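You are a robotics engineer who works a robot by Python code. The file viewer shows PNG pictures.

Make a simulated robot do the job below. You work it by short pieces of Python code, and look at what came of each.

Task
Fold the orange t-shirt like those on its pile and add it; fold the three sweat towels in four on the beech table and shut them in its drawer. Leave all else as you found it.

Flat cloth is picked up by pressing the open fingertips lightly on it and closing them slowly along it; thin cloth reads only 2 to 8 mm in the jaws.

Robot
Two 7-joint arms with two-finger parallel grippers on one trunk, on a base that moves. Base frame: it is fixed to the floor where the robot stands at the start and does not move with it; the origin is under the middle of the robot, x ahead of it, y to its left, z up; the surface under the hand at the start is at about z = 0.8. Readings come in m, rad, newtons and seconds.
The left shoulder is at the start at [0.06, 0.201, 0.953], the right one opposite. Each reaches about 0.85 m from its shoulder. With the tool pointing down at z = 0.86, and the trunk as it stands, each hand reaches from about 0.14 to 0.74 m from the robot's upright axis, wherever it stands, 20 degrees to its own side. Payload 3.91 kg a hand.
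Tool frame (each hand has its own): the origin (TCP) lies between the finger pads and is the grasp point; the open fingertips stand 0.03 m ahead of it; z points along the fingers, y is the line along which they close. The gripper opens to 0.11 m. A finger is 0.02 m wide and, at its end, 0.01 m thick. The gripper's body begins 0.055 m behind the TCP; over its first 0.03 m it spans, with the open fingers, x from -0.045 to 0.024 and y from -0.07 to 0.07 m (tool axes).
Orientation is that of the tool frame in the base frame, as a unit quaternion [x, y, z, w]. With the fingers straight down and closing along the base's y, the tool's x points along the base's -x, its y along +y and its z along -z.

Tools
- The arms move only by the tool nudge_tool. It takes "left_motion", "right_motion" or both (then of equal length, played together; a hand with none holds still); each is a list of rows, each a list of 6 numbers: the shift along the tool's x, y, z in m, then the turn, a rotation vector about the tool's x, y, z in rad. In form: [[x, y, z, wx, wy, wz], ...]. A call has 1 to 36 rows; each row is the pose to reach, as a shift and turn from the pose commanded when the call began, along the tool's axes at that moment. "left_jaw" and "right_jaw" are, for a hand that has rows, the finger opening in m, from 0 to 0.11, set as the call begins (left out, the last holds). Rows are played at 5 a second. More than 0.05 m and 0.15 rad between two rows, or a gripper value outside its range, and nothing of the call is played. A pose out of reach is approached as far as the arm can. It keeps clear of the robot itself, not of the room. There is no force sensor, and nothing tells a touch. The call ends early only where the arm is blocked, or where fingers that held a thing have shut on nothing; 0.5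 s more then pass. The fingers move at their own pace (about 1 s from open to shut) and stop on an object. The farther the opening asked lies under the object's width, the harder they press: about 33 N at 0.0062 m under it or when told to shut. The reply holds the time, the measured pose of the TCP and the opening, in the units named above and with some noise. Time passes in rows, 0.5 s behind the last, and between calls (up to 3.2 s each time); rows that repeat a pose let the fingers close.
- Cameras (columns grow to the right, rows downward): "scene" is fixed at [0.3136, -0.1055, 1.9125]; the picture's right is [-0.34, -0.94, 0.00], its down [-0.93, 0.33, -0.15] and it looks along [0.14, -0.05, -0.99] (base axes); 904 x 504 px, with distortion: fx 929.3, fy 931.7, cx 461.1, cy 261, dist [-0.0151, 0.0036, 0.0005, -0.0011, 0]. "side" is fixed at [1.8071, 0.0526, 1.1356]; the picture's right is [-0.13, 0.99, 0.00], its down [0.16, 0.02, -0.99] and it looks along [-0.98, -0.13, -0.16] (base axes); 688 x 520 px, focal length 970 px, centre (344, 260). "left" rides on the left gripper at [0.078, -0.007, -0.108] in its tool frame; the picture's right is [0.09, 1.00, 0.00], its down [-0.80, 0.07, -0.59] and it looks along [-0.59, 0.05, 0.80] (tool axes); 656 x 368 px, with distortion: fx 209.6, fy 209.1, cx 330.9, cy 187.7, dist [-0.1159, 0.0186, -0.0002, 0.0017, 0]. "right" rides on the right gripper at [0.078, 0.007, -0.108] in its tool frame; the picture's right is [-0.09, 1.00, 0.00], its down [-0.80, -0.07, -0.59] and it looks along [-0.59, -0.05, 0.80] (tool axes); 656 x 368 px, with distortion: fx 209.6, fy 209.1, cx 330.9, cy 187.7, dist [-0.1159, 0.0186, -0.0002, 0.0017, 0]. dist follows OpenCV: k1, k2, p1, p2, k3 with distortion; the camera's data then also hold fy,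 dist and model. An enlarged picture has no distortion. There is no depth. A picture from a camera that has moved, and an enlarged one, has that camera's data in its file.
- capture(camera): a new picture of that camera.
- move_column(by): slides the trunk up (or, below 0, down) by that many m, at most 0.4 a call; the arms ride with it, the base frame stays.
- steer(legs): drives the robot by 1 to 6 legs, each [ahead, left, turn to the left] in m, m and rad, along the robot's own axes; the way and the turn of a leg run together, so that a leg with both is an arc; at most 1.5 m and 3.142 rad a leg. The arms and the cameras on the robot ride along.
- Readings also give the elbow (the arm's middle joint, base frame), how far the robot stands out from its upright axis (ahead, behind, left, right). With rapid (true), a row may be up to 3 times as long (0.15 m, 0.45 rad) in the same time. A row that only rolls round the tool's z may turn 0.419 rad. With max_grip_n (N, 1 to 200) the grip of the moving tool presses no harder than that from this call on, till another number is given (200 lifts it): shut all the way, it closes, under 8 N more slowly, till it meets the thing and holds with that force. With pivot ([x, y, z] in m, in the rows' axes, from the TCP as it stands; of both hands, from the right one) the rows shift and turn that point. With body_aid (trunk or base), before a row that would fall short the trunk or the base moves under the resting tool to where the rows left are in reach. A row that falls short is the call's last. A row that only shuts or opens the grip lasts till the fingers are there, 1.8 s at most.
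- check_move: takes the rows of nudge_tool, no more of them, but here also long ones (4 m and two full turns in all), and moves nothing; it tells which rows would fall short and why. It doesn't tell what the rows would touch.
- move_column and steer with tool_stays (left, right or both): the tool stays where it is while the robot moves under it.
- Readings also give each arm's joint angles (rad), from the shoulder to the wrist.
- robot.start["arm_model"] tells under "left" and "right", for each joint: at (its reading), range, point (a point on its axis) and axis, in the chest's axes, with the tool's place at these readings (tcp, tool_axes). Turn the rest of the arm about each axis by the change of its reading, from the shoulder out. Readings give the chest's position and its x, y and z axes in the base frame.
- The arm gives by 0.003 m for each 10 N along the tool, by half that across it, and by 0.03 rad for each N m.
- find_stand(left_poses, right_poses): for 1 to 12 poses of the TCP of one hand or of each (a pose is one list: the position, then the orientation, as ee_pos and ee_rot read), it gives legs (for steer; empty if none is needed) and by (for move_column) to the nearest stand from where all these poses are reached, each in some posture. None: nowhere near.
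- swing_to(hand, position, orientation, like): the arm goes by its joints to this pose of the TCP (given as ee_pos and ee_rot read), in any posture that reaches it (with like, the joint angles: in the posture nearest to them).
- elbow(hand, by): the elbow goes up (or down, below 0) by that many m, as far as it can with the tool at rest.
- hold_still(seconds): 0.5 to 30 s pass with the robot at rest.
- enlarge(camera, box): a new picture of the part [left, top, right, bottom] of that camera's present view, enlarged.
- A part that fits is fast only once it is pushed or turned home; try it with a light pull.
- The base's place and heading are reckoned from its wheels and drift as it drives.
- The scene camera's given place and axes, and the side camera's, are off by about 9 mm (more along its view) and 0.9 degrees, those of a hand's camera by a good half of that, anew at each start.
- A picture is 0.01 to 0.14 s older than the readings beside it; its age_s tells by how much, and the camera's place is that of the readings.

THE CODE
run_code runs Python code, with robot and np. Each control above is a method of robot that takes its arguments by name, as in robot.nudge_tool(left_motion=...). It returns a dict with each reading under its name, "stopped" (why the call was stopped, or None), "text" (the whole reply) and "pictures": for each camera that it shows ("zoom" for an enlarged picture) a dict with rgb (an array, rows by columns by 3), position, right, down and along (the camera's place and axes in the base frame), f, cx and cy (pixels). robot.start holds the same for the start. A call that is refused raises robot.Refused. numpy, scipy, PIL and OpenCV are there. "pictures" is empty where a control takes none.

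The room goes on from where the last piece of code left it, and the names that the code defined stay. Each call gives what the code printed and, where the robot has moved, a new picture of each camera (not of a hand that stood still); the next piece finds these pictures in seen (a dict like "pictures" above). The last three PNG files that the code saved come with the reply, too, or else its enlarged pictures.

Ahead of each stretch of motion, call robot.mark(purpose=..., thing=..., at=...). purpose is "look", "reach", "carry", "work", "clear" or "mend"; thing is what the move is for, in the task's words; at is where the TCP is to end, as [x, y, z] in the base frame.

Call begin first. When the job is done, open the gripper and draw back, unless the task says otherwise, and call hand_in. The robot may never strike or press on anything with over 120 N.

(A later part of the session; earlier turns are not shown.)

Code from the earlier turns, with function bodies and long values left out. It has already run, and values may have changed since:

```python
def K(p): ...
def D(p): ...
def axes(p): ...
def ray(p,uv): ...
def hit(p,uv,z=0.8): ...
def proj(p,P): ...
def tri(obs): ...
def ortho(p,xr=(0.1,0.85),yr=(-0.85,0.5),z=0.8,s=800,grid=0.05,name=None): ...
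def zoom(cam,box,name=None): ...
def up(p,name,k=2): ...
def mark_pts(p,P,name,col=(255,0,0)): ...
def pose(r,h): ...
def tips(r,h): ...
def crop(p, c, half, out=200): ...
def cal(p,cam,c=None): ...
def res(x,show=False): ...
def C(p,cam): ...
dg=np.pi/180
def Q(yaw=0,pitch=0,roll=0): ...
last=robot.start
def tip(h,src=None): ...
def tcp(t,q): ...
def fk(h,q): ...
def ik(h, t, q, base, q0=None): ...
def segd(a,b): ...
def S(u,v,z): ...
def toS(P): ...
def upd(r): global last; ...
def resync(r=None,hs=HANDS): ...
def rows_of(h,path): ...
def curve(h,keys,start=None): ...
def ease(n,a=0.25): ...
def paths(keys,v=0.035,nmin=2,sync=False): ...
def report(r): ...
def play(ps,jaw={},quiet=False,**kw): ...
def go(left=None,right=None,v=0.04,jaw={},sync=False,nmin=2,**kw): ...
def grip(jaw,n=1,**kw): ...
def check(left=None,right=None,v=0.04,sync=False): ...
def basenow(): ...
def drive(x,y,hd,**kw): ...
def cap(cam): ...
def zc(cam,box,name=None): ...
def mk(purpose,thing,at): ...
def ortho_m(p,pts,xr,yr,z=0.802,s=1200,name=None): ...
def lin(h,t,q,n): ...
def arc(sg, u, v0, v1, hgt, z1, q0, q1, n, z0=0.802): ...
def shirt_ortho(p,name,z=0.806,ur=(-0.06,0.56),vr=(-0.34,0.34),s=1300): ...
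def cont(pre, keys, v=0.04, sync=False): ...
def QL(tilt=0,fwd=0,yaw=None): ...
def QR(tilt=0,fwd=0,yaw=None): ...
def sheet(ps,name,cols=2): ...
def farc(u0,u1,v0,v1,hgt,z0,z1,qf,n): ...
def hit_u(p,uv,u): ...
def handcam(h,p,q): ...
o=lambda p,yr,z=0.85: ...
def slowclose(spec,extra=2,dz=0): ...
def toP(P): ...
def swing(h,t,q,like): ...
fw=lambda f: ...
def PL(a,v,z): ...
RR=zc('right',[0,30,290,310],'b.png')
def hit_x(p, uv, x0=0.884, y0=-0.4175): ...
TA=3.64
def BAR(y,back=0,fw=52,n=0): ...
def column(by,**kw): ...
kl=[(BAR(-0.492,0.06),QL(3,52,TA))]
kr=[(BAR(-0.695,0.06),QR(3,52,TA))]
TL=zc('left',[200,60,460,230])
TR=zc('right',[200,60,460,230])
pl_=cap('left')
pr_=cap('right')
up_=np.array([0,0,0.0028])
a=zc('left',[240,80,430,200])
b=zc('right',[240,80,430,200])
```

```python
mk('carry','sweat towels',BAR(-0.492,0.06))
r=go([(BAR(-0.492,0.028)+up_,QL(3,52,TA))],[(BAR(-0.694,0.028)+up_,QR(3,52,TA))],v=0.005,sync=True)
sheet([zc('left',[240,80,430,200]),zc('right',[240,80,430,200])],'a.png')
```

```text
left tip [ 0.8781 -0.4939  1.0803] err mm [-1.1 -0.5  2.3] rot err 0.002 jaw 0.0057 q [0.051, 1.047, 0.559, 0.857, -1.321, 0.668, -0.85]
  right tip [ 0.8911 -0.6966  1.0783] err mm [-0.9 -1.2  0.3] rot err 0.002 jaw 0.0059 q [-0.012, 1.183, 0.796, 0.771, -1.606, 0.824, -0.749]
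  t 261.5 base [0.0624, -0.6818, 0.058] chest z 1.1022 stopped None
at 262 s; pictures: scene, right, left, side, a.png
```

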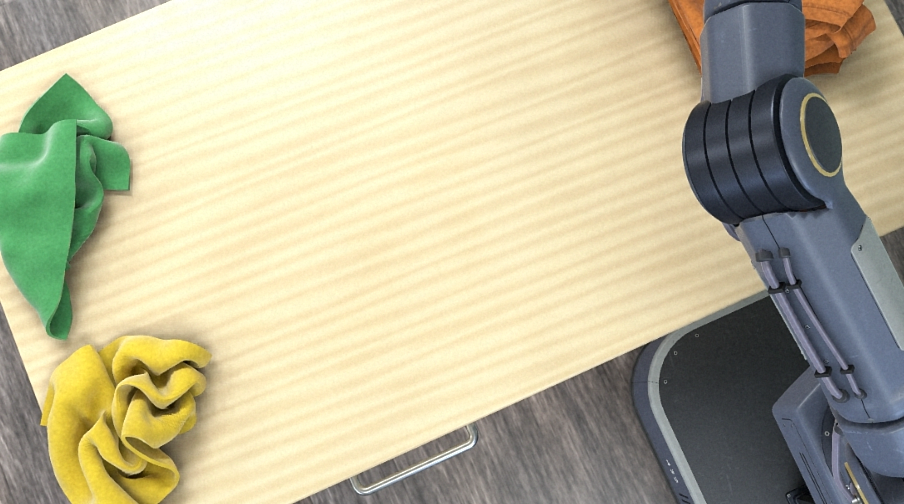

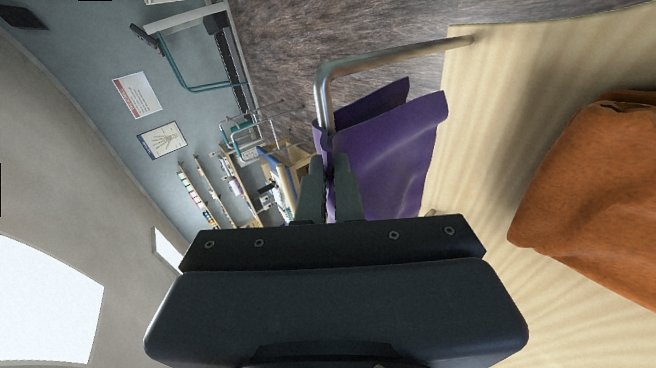

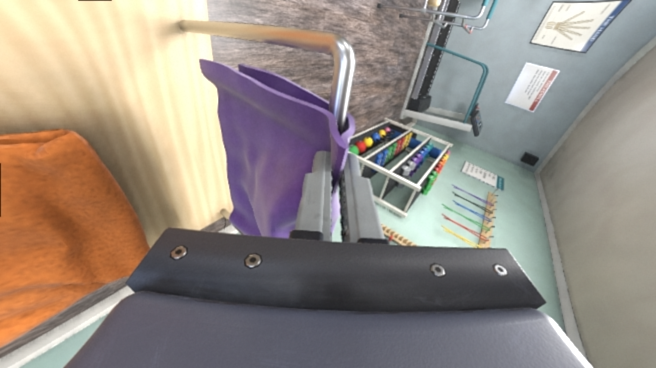

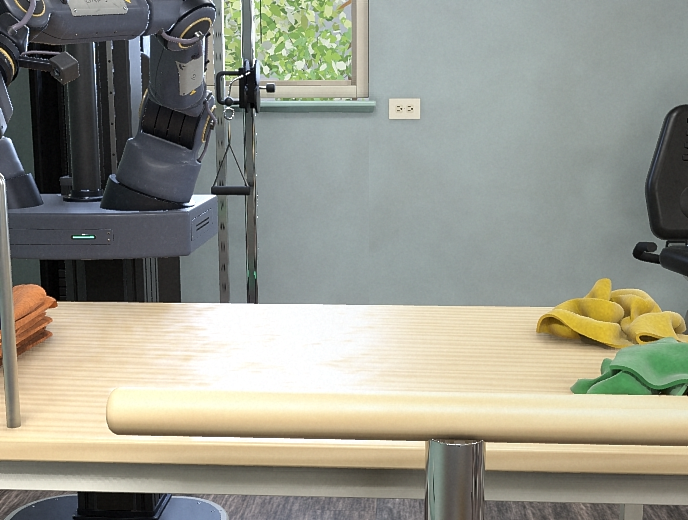

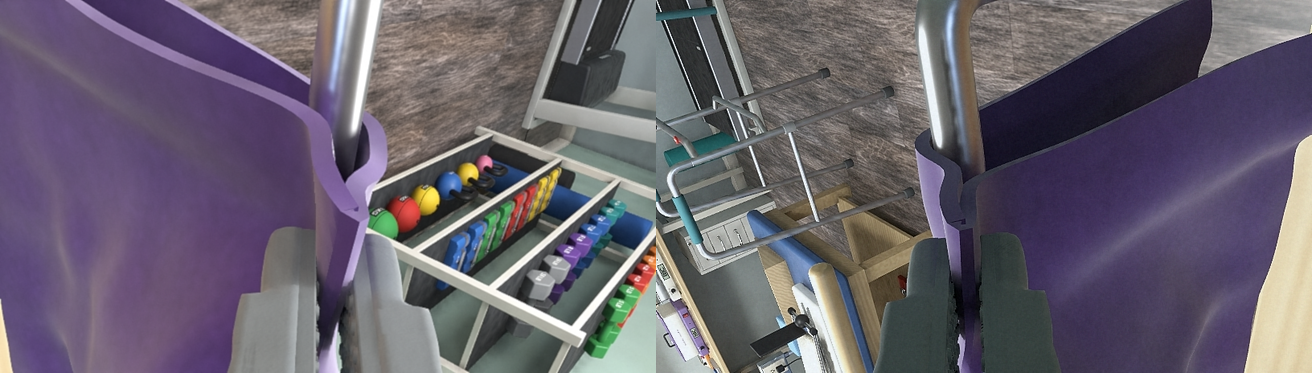

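```python
def T(x,y,z): return np.array([x,y,z],float)
def pair(c,w,yaw):
    v=np.array([-np.sin(yaw*dg),np.cos(yaw*dg),0]);return np.array(c)+v*w/2,np.array(c)-v*w/2
W=np.linalg.norm(tip('left')-tip('right'));print(W)
seq=[((0.865,-0.596,1.16),50),((0.825,-0.598,1.27),48),((0.74,-0.61,1.30),40),((0.52,-0.65,1.16),12)]
kl=[(pair(c,W,TA)[0],QL(3,f,TA)) for c,f in seq];kr=[(pair(c,W,TA)[1],QR(3,f,TA)) for c,f in seq]
check(kl,kr,v=0.03,sync=True)
mk('carry','sweat towels',(0.51,-0.55,1.19))
r=go(kl,kr,v=0.03,sync=True,jaw={'left':0,'right':0},max_grip_n=20)
```

```text
0.20240684753485985
26 rows every row is in reach
  left tip [ 0.5121 -0.5499  1.1613] err mm [-1.7 -0.9  1.3] rot err 0.008 jaw 0.0055 q [0.185, 0.36, 0.876, 1.585, -0.654, 1.379, -0.787]
  right tip [ 0.5254 -0.7511  1.1604] err mm [-1.  -0.3  0.4] rot err 0.009 jaw 0.0055 q [0.354, 0.51, 1.211, 1.576, -0.829, 1.494, -0.651]
  t 267.5 base [0.0624, -0.6818, 0.058] chest z 1.1025 stopped None
at 268 s; pictures: scene, right, left, side
```

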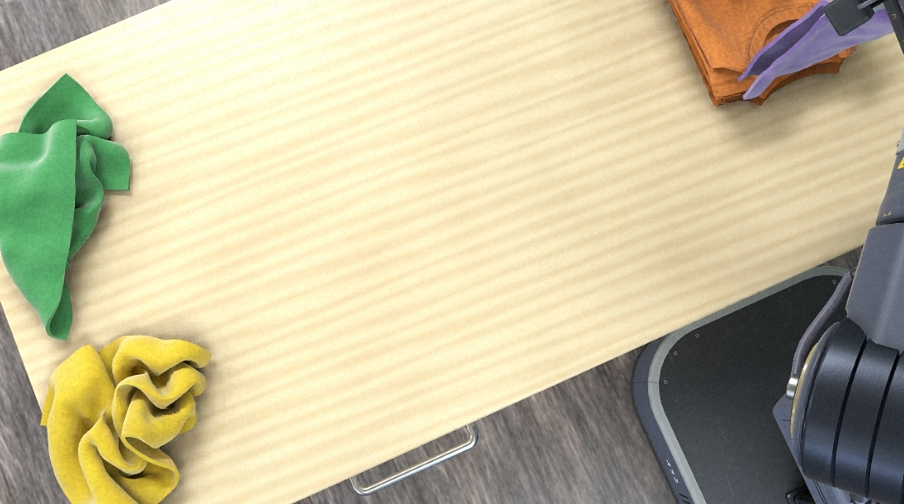

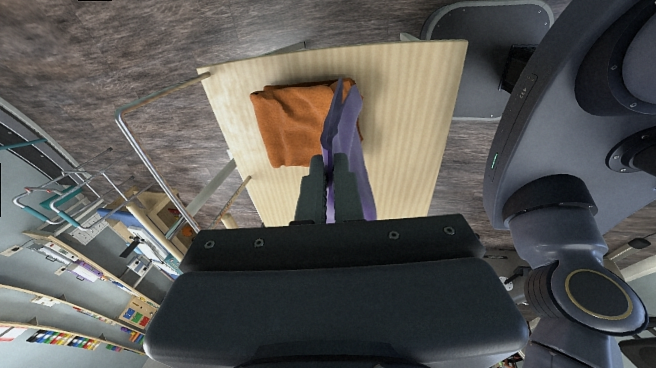

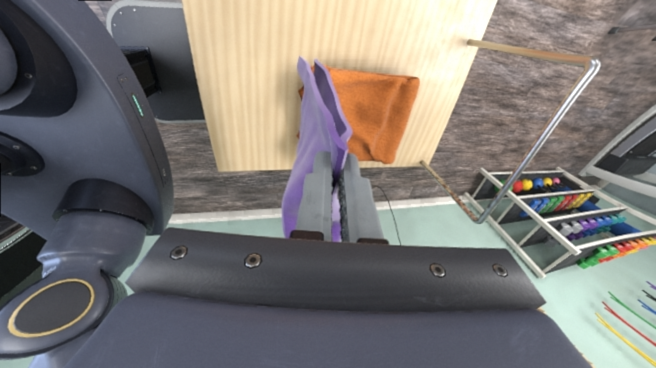

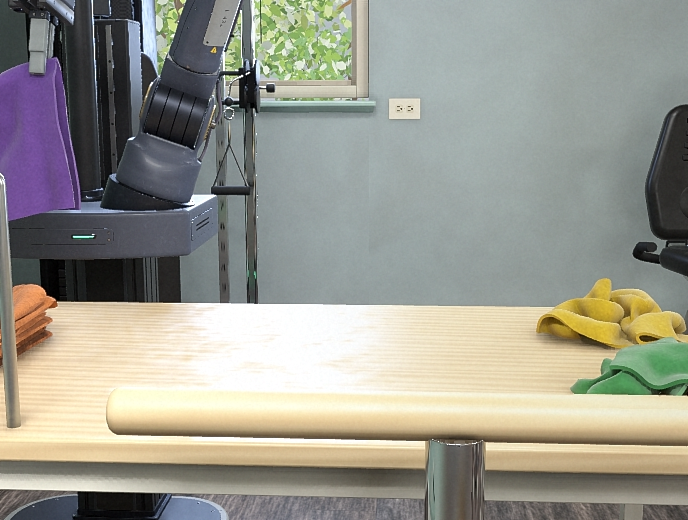

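```python
mk('carry','sweat towels',(0.46,-0.05,1.19))
drive(0.015,-0.19,0.064)
ps_=zc('side',[180,20,500,262],'a.png')
sheet([zc('left',[220,20,440,200]),zc('right',[220,20,440,200])],'b.png')
```

```text
left tip [ 0.46   -0.0572  1.1612] err mm [0. 0. 0.] rot err 0.000 jaw 0.0055 q [0.183, 0.361, 0.876, 1.585, -0.656, 1.379, -0.785]
  right tip [ 0.4723 -0.2582  1.1604] err mm [0. 0. 0.] rot err 0.000 jaw 0.0055 q [0.356, 0.508, 1.211, 1.58, -0.827, 1.494, -0.651]
  t 270.6 base [0.0138, -0.1829, 0.058] chest z 1.1025 stopped None
at 271 s; pictures: scene, right, left, side, a.png, b.png
```

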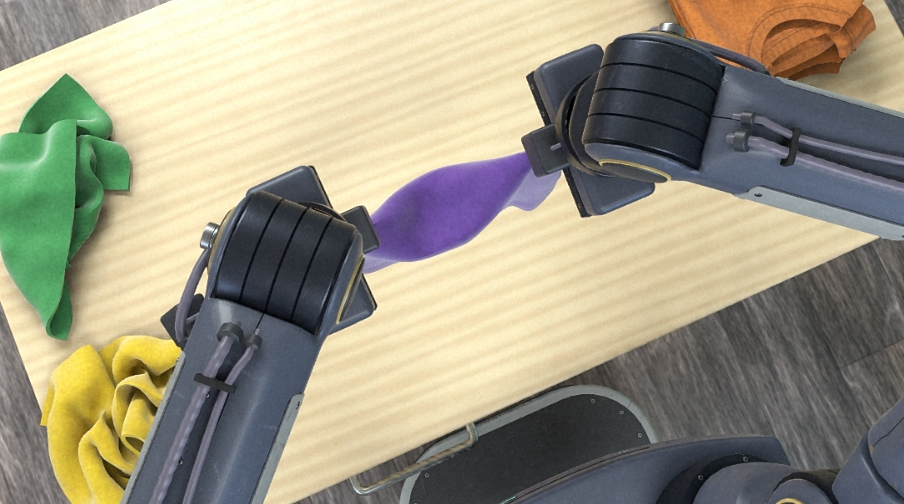

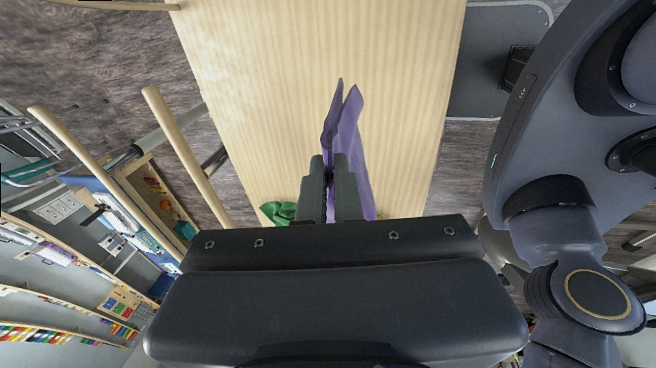

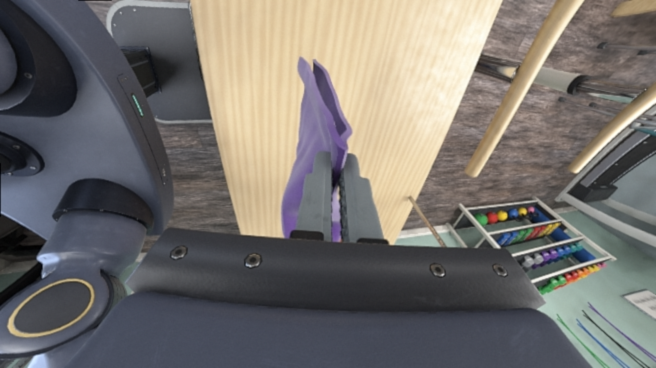

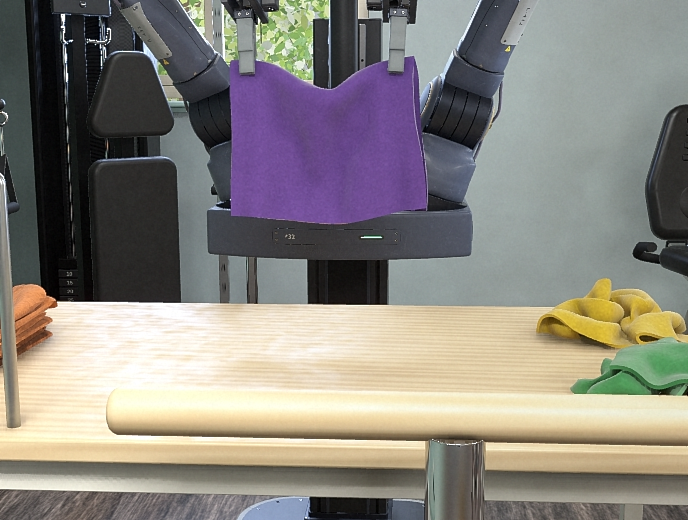

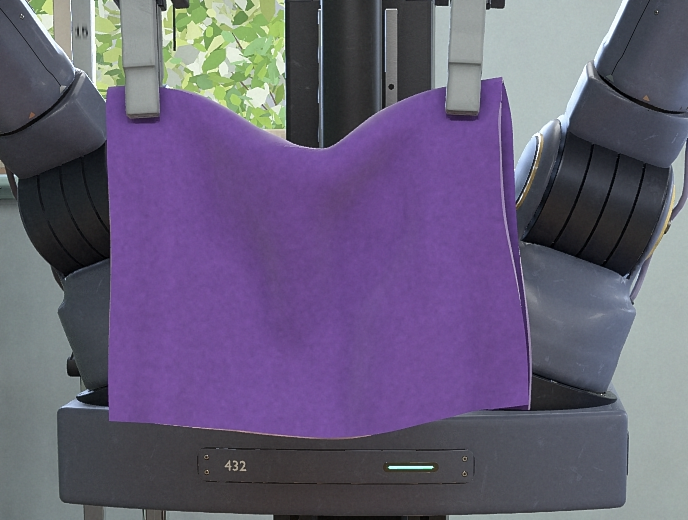

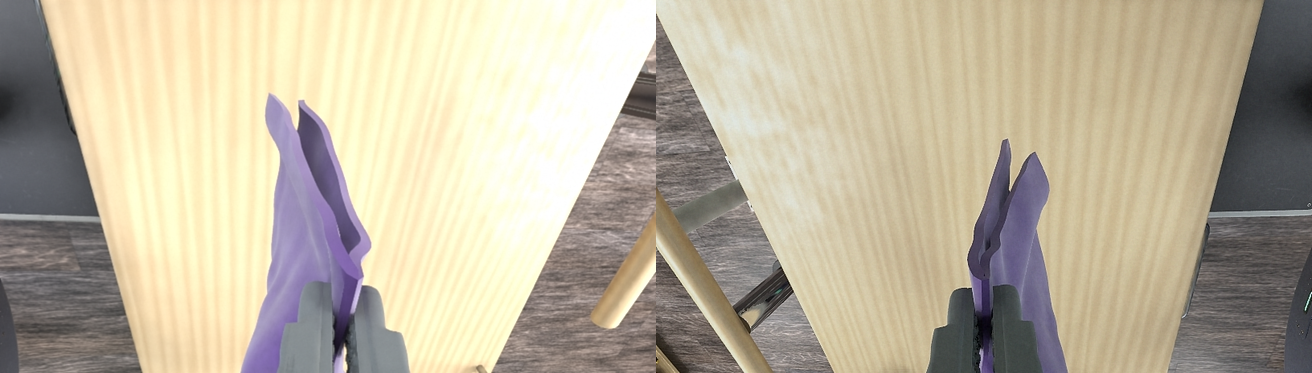

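```python
import inspect
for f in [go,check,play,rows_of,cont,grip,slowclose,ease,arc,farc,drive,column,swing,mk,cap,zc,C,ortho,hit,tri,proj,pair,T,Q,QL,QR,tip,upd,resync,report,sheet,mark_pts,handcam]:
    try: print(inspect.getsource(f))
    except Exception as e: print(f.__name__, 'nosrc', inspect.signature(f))
s=cap('scene'); sd=cap('side')
from PIL import Image
Image.fromarray(s['rgb']).save('a.png'); Image.fromarray(sd['rgb']).save('b.png')
report()
```

```text
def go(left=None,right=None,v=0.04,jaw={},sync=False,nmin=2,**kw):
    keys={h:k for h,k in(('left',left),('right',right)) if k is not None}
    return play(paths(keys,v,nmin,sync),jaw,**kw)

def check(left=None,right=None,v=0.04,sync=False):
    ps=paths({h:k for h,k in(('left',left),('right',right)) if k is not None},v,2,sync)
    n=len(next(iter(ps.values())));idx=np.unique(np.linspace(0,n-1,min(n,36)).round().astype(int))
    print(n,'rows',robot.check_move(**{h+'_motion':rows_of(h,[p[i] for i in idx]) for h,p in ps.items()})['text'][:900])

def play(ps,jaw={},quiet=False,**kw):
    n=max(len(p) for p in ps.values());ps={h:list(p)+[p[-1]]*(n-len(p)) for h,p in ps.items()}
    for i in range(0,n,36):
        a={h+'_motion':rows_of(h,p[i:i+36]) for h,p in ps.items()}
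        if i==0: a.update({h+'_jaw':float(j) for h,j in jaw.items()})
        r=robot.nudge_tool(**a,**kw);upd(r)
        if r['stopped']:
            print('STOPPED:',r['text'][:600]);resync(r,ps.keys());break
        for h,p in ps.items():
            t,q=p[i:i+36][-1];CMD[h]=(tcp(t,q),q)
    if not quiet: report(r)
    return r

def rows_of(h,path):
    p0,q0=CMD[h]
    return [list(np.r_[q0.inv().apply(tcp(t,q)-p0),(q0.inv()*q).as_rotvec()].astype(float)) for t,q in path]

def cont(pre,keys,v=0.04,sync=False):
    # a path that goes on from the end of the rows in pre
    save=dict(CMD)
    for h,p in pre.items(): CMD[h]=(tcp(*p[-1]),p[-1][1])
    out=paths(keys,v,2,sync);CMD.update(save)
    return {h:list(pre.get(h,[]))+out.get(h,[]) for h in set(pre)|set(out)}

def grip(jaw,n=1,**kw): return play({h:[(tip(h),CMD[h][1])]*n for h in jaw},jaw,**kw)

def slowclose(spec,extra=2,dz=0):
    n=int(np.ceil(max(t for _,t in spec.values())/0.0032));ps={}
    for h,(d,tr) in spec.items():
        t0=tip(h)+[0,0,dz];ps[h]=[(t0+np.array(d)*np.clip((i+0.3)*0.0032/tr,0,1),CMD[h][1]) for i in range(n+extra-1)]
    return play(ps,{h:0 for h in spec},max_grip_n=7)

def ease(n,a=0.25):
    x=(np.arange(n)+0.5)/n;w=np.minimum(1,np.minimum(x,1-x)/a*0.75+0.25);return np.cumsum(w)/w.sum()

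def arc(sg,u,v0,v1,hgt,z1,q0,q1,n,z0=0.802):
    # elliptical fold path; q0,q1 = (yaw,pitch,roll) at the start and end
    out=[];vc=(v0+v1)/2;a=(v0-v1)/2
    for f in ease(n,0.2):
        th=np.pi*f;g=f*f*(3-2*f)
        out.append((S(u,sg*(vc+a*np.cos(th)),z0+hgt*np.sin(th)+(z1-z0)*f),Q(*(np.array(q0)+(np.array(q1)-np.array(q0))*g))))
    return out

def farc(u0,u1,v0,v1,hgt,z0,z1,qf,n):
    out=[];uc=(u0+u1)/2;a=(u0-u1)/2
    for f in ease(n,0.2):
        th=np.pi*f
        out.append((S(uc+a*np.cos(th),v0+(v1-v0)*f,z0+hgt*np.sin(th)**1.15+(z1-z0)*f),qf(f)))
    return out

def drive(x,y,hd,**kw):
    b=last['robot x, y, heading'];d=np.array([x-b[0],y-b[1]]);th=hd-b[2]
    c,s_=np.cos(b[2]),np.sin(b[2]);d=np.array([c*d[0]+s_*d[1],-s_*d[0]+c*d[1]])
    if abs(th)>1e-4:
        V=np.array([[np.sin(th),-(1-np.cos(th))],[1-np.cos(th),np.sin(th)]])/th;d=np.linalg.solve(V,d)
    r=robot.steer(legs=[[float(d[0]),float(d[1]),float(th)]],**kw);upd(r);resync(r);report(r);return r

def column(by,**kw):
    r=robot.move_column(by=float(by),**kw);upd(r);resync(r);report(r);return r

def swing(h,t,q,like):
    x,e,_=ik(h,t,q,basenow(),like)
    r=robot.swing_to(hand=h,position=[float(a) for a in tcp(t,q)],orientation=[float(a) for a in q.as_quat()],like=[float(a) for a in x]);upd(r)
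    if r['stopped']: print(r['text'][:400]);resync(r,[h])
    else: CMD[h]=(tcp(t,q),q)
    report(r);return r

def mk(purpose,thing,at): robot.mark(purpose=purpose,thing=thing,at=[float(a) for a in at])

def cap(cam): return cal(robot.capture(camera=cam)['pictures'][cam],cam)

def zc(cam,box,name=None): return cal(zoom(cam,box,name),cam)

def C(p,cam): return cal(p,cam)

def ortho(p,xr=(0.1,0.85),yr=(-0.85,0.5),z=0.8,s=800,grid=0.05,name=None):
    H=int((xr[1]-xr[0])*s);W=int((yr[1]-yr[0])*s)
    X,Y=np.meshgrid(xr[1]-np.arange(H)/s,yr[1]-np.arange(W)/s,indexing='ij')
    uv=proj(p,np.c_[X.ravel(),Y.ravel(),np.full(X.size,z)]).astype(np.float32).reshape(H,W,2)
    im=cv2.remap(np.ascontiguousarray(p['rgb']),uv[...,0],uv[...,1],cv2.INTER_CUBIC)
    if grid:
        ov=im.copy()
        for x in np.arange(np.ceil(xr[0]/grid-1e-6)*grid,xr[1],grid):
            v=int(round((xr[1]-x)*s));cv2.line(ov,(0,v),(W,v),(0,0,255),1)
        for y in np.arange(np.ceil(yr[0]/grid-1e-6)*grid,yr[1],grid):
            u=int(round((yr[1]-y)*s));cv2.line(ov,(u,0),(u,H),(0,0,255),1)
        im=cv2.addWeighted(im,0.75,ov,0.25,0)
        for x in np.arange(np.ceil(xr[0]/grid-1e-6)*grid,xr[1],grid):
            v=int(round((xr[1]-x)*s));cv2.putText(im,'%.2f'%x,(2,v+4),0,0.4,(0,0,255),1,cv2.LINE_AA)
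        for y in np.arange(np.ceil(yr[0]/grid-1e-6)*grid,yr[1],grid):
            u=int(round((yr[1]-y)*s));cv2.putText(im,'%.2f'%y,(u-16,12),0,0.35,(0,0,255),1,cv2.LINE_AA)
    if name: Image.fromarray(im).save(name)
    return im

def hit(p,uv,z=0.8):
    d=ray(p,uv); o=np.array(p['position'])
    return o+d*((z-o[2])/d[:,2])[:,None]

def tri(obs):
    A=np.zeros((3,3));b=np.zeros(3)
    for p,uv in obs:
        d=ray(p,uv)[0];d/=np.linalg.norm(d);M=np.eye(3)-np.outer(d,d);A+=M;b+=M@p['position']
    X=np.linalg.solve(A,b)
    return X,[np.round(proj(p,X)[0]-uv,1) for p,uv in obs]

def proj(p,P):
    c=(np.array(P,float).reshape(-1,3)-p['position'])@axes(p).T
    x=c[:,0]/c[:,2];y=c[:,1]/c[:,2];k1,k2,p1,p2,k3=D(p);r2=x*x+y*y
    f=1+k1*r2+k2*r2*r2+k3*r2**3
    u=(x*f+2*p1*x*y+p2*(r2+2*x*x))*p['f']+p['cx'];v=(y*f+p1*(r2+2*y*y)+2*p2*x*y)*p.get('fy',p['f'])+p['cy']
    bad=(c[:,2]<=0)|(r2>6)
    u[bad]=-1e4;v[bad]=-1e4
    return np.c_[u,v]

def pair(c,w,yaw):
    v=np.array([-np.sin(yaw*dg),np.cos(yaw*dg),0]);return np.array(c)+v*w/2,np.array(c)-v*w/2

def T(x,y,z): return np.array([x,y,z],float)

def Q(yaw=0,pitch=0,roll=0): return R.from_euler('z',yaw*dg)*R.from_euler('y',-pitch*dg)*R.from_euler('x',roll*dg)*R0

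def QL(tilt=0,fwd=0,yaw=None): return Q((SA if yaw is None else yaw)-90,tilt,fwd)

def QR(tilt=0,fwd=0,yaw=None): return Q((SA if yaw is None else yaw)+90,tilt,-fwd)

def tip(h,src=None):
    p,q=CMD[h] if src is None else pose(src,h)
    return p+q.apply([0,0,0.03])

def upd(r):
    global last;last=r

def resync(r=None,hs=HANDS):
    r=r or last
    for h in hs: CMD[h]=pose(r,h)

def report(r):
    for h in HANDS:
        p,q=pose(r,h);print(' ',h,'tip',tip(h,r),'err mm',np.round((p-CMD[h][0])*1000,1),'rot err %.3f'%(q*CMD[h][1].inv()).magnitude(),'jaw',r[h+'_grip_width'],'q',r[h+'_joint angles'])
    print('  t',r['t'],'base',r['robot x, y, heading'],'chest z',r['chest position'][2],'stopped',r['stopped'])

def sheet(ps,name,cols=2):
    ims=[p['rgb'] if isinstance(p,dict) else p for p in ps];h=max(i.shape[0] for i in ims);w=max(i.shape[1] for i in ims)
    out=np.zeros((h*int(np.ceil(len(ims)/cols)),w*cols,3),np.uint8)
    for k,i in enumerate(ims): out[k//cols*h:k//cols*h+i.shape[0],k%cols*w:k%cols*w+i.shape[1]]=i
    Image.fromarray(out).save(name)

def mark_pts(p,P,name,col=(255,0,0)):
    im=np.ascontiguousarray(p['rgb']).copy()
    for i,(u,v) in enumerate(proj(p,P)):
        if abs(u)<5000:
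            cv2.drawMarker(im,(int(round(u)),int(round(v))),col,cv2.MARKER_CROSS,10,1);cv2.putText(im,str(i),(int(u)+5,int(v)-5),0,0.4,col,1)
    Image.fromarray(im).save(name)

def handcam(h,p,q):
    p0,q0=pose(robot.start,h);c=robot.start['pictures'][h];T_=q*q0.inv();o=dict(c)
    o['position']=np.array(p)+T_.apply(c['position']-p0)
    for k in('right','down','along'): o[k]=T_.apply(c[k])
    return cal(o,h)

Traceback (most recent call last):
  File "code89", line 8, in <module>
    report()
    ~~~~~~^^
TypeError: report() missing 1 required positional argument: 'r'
at 271 s; pictures: a.png, b.png
```

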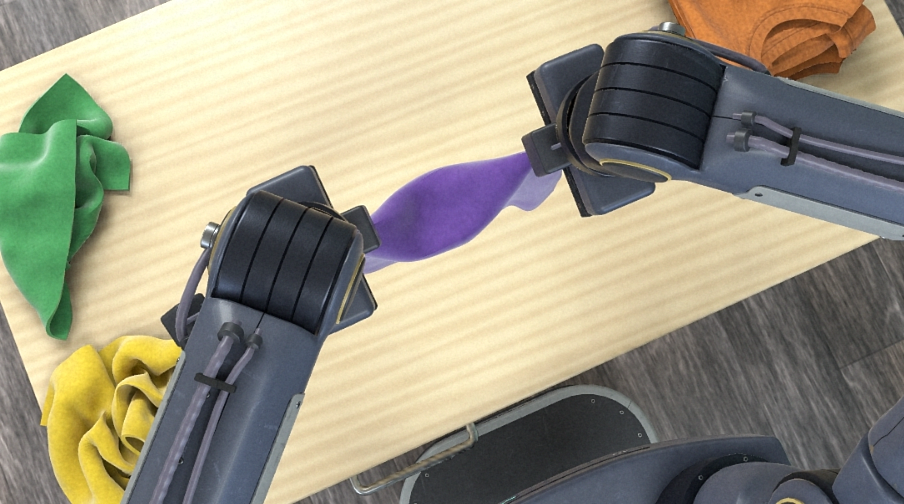

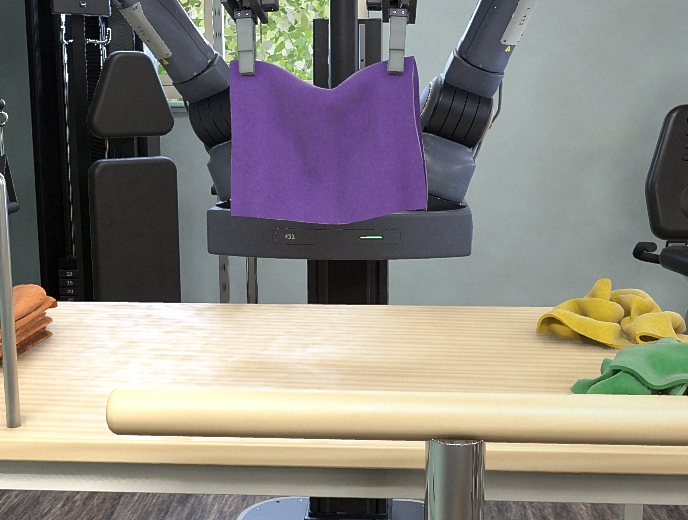

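```python
def lay_keys(cs,W,yaw,fw,tilt=3):
    kl=[];kr=[]
    for c,f in zip(cs,fw):
        l,r=pair(c,W,yaw);kl.append((l,QL(tilt,f,yaw)));kr.append((r,QR(tilt,f,yaw)))
    return kl,kr
uT=np.array([np.cos(TA*dg),np.sin(TA*dg),0]);vT=np.array([-np.sin(TA*dg),np.cos(TA*dg),0])
c0=T(0.335,-0.27,1.03)
cs=[c0,c0+uT*0.01+[0,0,-0.04],c0+uT*0.08+[0,0,-0.10],c0+uT*0.16+[0,0,-0.18],c0+uT*0.21+[0,0,-0.218]]
kl,kr=lay_keys(cs,0.226,TA,[12,8,-5,-18,-25])
check(kl,kr,0.04,True)
for h,k in(('left',kl),('right',kr)):
    q0=last[h+'_joint angles']
    for t,q in k:
        x,e,el=ik(h,t,q,basenow(),q0);print(h,t,np.round(x,2),e,el);q0=x
```

```text
19 rows every row is in reach
left [ 0.3278 -0.1572  1.03  ] [-0.11  0.44  0.85  2.12 -0.81  1.03 -0.12] 1.3730115759276933e-06 [[ 0.0638 -0.033   0.9515]
 [ 0.0603  0.0221  1.1027]
 [ 0.1012  0.0515  1.1907]
 [ 0.1965  0.12    1.3961]
 [ 0.2226  0.0342  1.3525]
 [ 0.2782 -0.1483  1.2595]
 [ 0.293  -0.151   1.1912]
 [ 0.3215 -0.1561  1.0593]]
left [ 0.3378 -0.1566  0.99  ] [-0.1   0.56  0.78  2.12 -0.87  0.97 -0.12] 2.007764534075448e-07 [[ 0.0638 -0.033   0.9515]
 [ 0.0603  0.0221  1.1027]
 [ 0.1121  0.0498  1.1854]
 [ 0.233   0.1142  1.3783]
 [ 0.2558  0.0308  1.3284]
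 [ 0.3043 -0.1464  1.2224]
 [ 0.3143 -0.1495  1.1532]
 [ 0.3335 -0.1553  1.0197]]
left [ 0.4077 -0.1521  0.93  ] [ 0.01  0.87  0.7   1.8  -0.84  1.08 -0.41] 6.134320016501042e-07 [[ 0.0638 -0.033   0.9515]
 [ 0.0603  0.0221  1.1027]
 [ 0.1364  0.0499  1.1637]
 [ 0.3138  0.1148  1.3062]
 [ 0.35    0.0337  1.2607]
 [ 0.4272 -0.1386  1.1638]
 [ 0.4214 -0.1427  1.0942]
 [ 0.4102 -0.1504  0.9598]]
left [ 0.4875 -0.1471  0.85  ] [ 0.04  1.25  0.64  1.27 -0.8   1.31 -0.73] 1.1462786416148458e-06 [[ 0.0638 -0.033   0.9515]
 [ 0.0603  0.0221  1.1027]
 [ 0.1554  0.0422  1.1318]
 [ 0.3772  0.0889  1.1996]
 [ 0.4354  0.0186  1.1592]
 [ 0.5591 -0.1308  1.0732]
 [ 0.5378 -0.1356  1.0067]
 [ 0.4967 -0.145   0.8785]]
left [ 0.5374 -0.1439  0.812 ] [-0.02  1.49  0.63  0.8  -0.77  1.55 -0.96] 1.5150710642137136e-06 [[ 0.0638 -0.033   0.9515]
 [ 0.0603  0.0221  1.1027]
 [ 0.1612  0.0286  1.1109]
 [ 0.3965  0.0438  1.1302]
 [ 0.473  -0.0107  1.0965]
 [ 0.6357 -0.1265  1.0248]
 [ 0.6064 -0.1317  0.9614]
 [ 0.55   -0.1417  0.8392]]
right [ 0.3422 -0.3828  1.03  ] [ 0.5  -0.16  0.56  2.31 -0.31  0.8  -1.35] 2.9000943520475916e-06 [[ 0.0807 -0.325   0.9517]
 [ 0.0837 -0.38    1.103 ]
 [ 0.0708 -0.4077  1.1996]
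 [ 0.0405 -0.4726  1.4251]
 [ 0.1217 -0.4487  1.3722]
 [ 0.2942 -0.398   1.2596]
 [ 0.3085 -0.3935  1.1912]
 [ 0.336  -0.3847  1.0593]]
right [ 0.3522 -0.3821  0.99  ] [ 0.48  0.04  0.55  2.3  -0.48  0.74 -1.19] 7.218657057451838e-07 [[ 0.0807 -0.325   0.9517]
 [ 0.0837 -0.38    1.103 ]
 [ 0.0889 -0.416   1.1975]
 [ 0.1008 -0.5002  1.4184]
 [ 0.1711 -0.467   1.3557]
 [ 0.3203 -0.3965  1.2224]
 [ 0.3298 -0.3922  1.1532]
 [ 0.3481 -0.384   1.0197]]
right [ 0.422  -0.3777  0.93  ] [ 0.35  0.5   0.41  1.95 -0.62  0.93 -1.1 ] 7.341663120777846e-07 [[ 0.0807 -0.325   0.9517]
 [ 0.0836 -0.38    1.103 ]
 [ 0.132  -0.4234  1.1807]
 [ 0.2448 -0.5248  1.3624]
 [ 0.3083 -0.4812  1.2988]
 [ 0.4433 -0.3887  1.1638]
 [ 0.4369 -0.3854  1.0941]
 [ 0.4247 -0.3791  0.9598]]
right [ 0.5019 -0.3726  0.85  ] [ 0.29  0.96  0.34  1.42 -0.62  1.2  -1.22] 1.0738615604958352e-06 [[ 0.0807 -0.325   0.9517]
 [ 0.0836 -0.38    1.103 ]
 [ 0.1656 -0.4172  1.1495]
 [ 0.3569 -0.5042  1.2583]
 [ 0.4268 -0.4644  1.1991]
 [ 0.5751 -0.3798  1.0732]
 [ 0.5533 -0.3777  1.0067]
 [ 0.5112 -0.3735  0.8785]]
right [ 0.5518 -0.3694  0.812 ] [ 0.24  1.24  0.32  0.98 -0.6   1.45 -1.34] 1.1747141623637486e-06 [[ 0.0807 -0.325   0.9517]
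 [ 0.0836 -0.38    1.103 ]
 [ 0.1784 -0.407   1.1266]
 [ 0.3997 -0.4702  1.1818]
 [ 0.4803 -0.4395  1.1315]
 [ 0.6516 -0.3743  1.0247]
 [ 0.6219 -0.3729  0.9613]
 [ 0.5645 -0.3701  0.8392]]
at 271 s; pictures: scene, side
```

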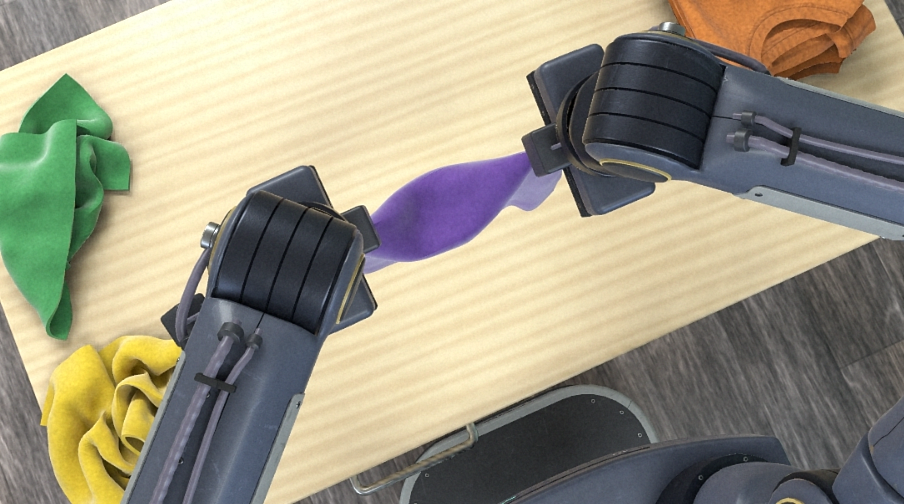

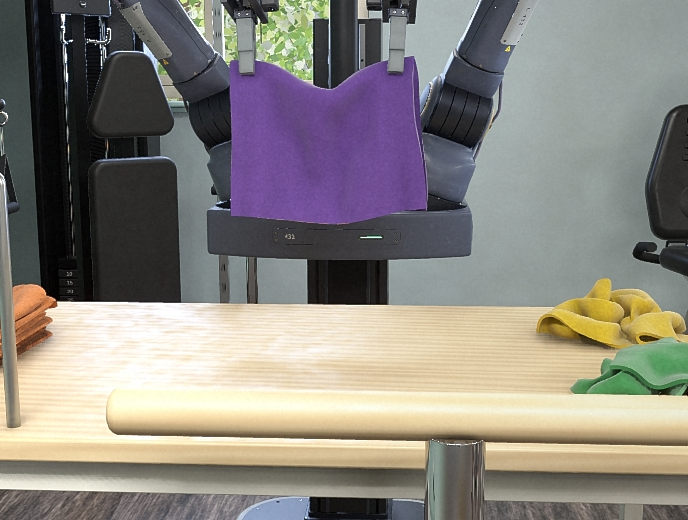

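```python
c0=T(0.345,-0.27,1.025)
kl,kr=lay_keys([c0],0.226,TA,[0])
mk('carry','sweat towels',kr[0][0])
go(left=kl,right=kr,v=0.03,sync=True)
```

```text
left tip [ 0.3384 -0.1556  1.0243] err mm [ 0.4  1.6 -0.7] rot err 0.007 jaw 0.0055 q [-0.037, 0.525, 0.827, 1.986, -0.654, 1.126, -0.346]
  right tip [ 0.3516 -0.3811  1.0253] err mm [-0.6  1.6  0.3] rot err 0.002 jaw 0.0055 q [1.222, 0.29, 1.515, 2.149, -0.63, 1.161, -0.958]
  t 274.3 base [0.0138, -0.183, 0.058] chest z 1.1026 stopped None
at 274 s; pictures: scene, right, left, side
```

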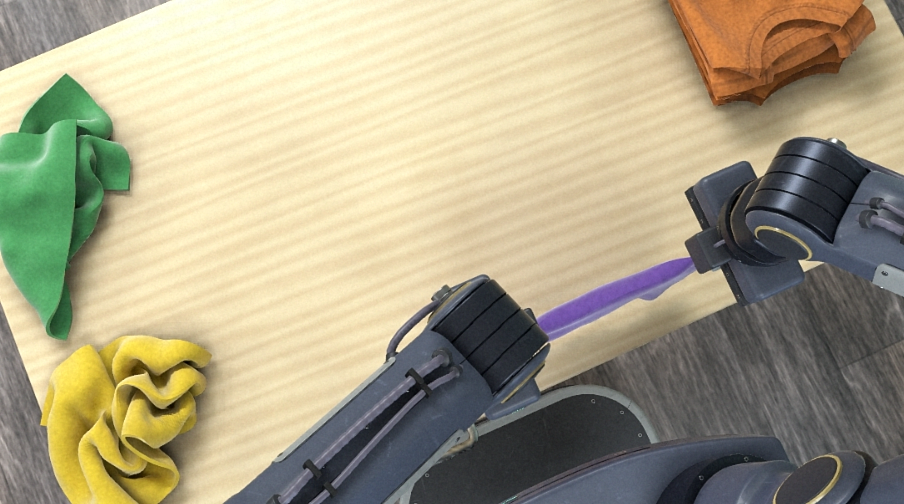

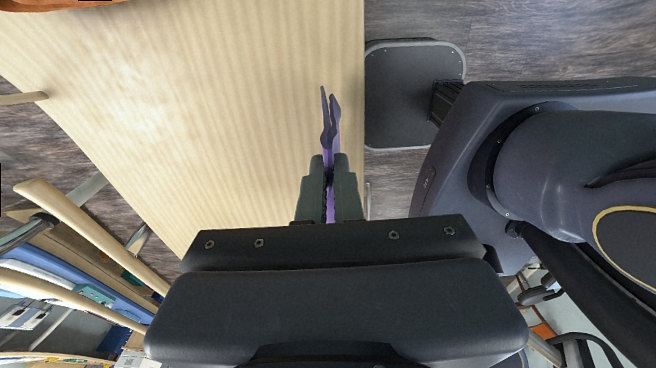

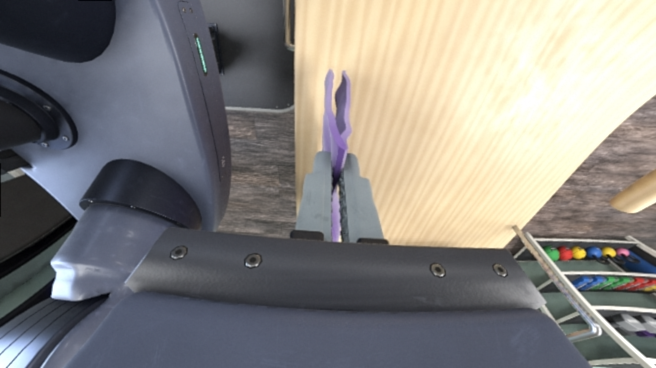

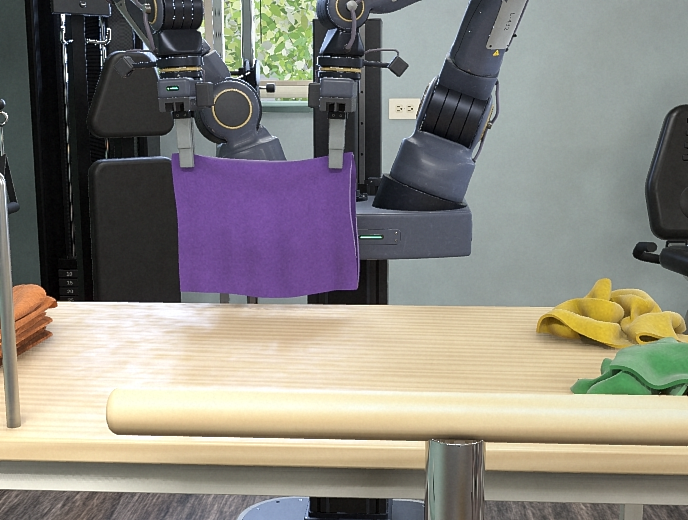

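```python
z1=zc('side',[150,130,390,320],'a.png')
print(last['right_elbow'] if 'right_elbow' in last else [k for k in last])
sd=C(seen['side'],'side')
for uv in [(180,290),(250,296),(357,289),(172,154),(352,153),(260,161)]:
    d=ray(sd,[uv])[0];o=np.array(sd['position']);print(uv,o+d*(0.345-o[0])/d[0])
```

```text
[0.128, -0.579, 1.376]
(180, 290) [ 0.345  -0.3999  0.8305]
(250, 296) [ 0.345  -0.2873  0.8236]
(357, 289) [ 0.345  -0.119   0.8386]
(172, 154) [ 0.345  -0.4056  1.0441]
(352, 153) [ 0.345  -0.1264  1.0469]
(260, 161) [ 0.345  -0.2676  1.0341]
at 275 s; pictures: a.png
```

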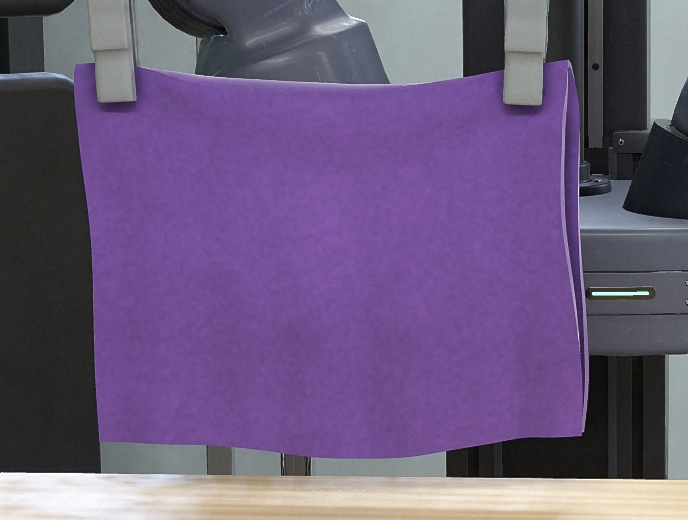

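```python
cs=[c0+uT*0.018+[0,0,-0.035],c0+uT*0.09+[0,0,-0.095],c0+uT*0.165+[0,0,-0.17],c0+uT*0.215+[0,0,-0.213]]
kl,kr=lay_keys(cs,0.228,TA,[-2,-10,-22,-28])
mk('carry','sweat towels',kr[-1][0])
go(left=kl,right=kr,v=0.028,sync=True)
sc=cap('scene');sd=cap('side');Image.fromarray(sc['rgb']).save('a.png')
```

```text
left tip [ 0.5533 -0.1413  0.8123] err mm [1.  1.3 0.2] rot err 0.003 jaw 0.0055 q [-0.075, 1.559, 0.569, 0.585, -0.695, 1.662, -1.073]
  right tip [ 0.5668 -0.3688  0.8124] err mm [0.1 1.3 0.3] rot err 0.004 jaw 0.0055 q [0.344, 1.396, 0.738, 0.812, -0.965, 1.696, -1.258]
  t 278.4 base [0.0138, -0.183, 0.058] chest z 1.1029 stopped None
at 278 s; pictures: scene, right, left, side, a.png
```

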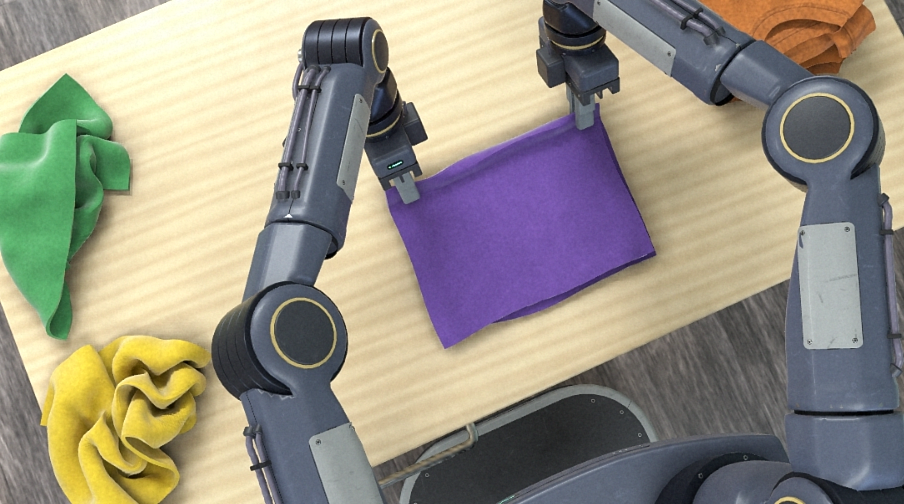

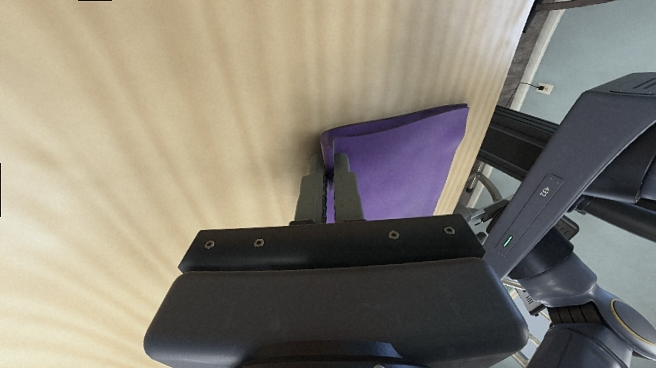

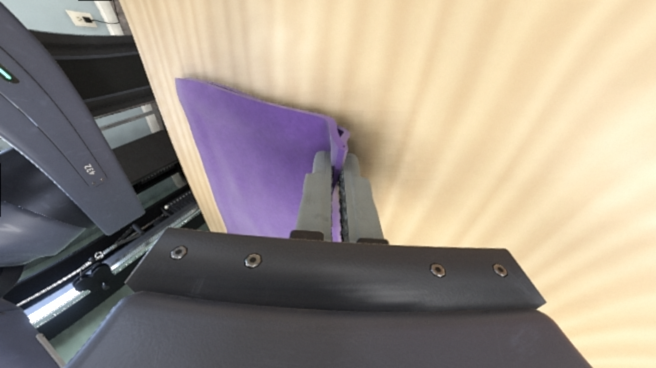

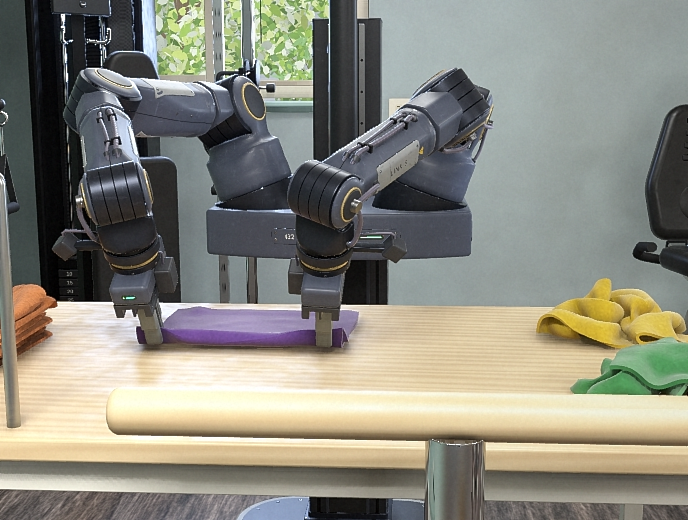

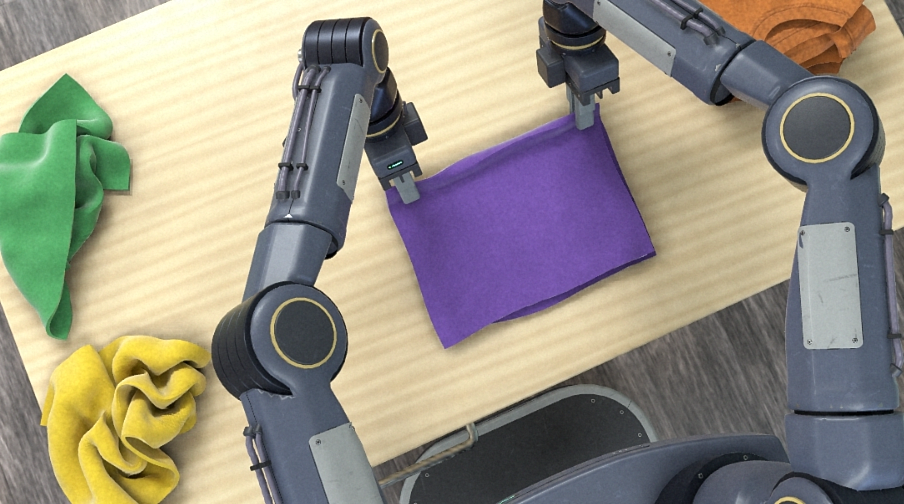

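```python
c1=(tip('left')+tip('right'))/2
cs=[c1+uT*0.004+[0,0,0.002],c1+uT*0.02+[0,0,0.006],c1+uT*0.04+[0,0,0.016],c1+uT*0.048+[0,0,0.05]]
kl,kr=lay_keys(cs,0.228,TA,[-27,-22,-14,-8])
mk('clear','sweat towels',kr[-1][0])
go(left=kl,right=kr,v=0.014,sync=True,jaw={'left':0.036,'right':0.036},max_grip_n=200)
sc=cap('scene');ortho(sc,(0.28,0.68),(-0.5,-0.02),0.806,1800,0.02,'a.png');
```

```text
left tip [ 0.6013 -0.1389  0.8616] err mm [ 1.   0.7 -0.4] rot err 0.004 jaw 0.0363 q [-0.056, 1.323, 0.569, 0.888, -0.819, 1.347, -0.929]
  right tip [ 0.6144 -0.3658  0.8619] err mm [-0.3  1.4 -0.1] rot err 0.002 jaw 0.0354 q [0.401, 1.201, 0.808, 1.058, -1.052, 1.419, -1.141]
  t 280.7 base [0.0138, -0.183, 0.058] chest z 1.1027 stopped None
at 281 s; pictures: scene, right, left, side, a.png
```

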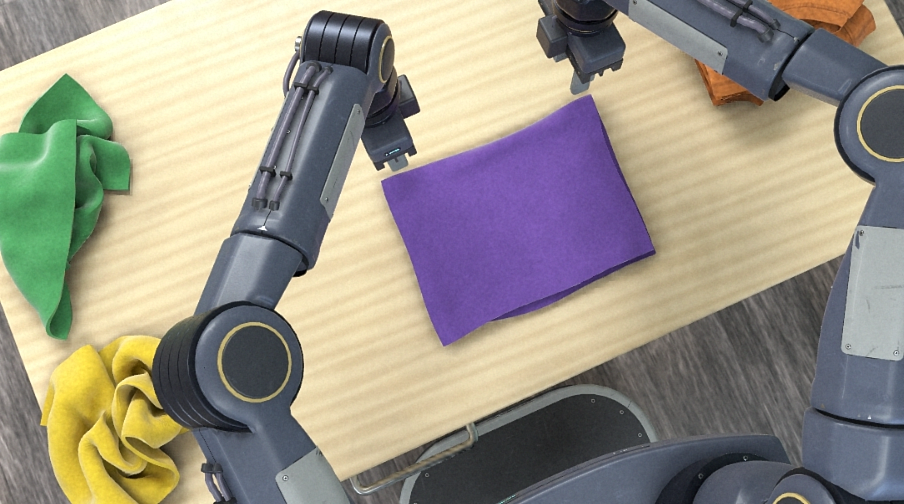

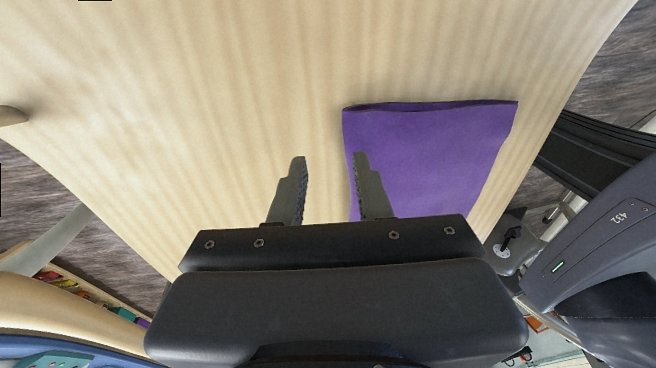

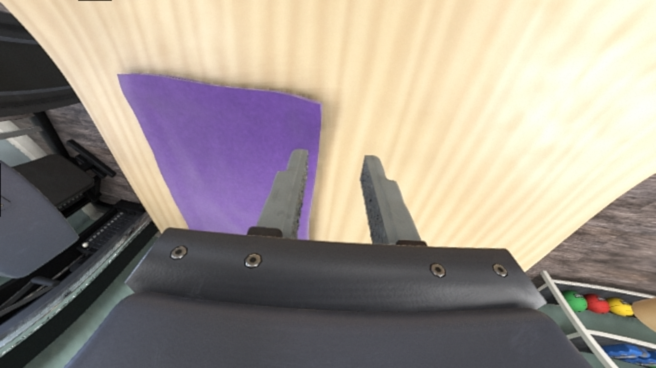

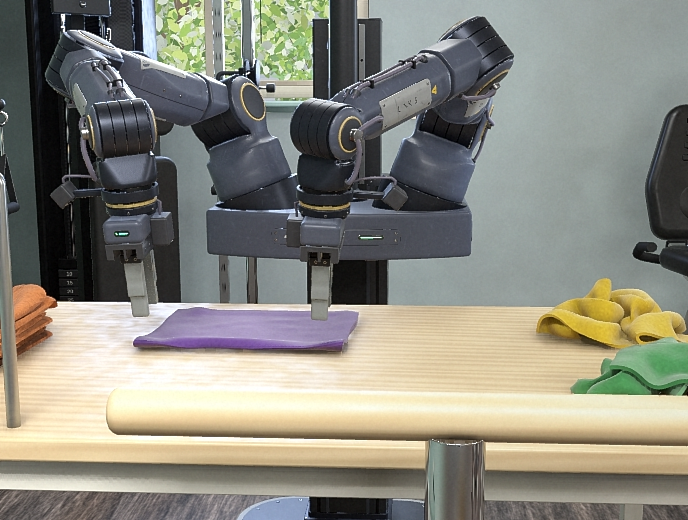

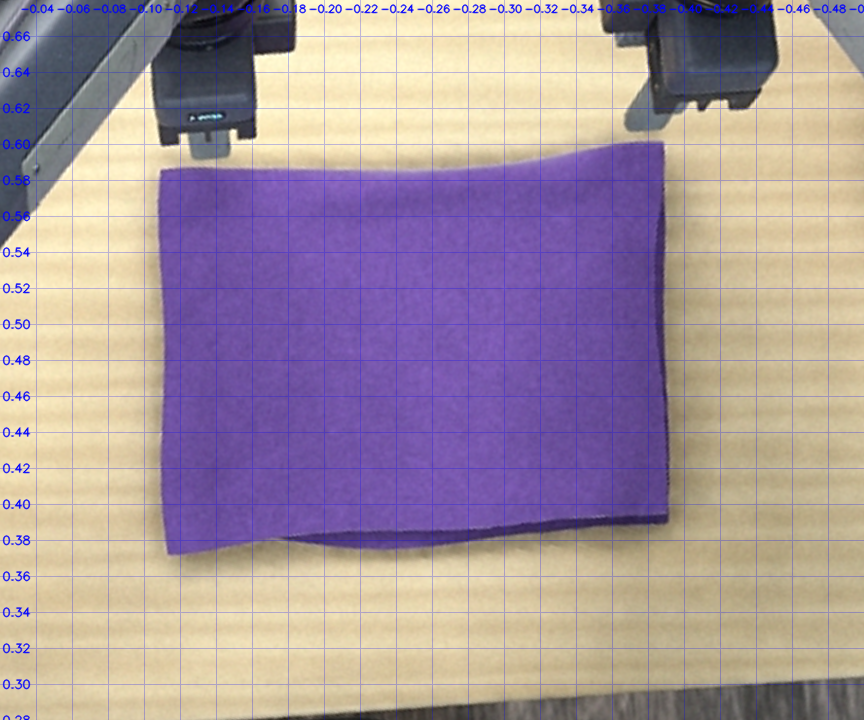

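```python
L=C(seen['left'],'left');Rr=C(seen['right'],'right');sd=C(seen['side'],'side')
print(hit(L,[(118,74),(220,84)],0.808),hit(L,[(321,104)],0.815));print(hit(Rr,[(517,101),(430,101)],0.803),hit(Rr,[(343,110)],0.812))
z1=zc('side',[120,280,380,380],'a.png')
z2=zc('left',[90,40,350,180],'b.png')
z3=zc('right',[320,60,540,180],'c.png')
```

```text
[[ 0.3716 -0.1158  0.808 ]
 [ 0.4881 -0.1133  0.808 ]] [[ 0.5808 -0.1141  0.815 ]]
[[ 0.3873 -0.3946  0.803 ]
 [ 0.5032 -0.3948  0.803 ]] [[ 0.5956 -0.3923  0.812 ]]
at 281 s; pictures: a.png, b.png, c.png
```

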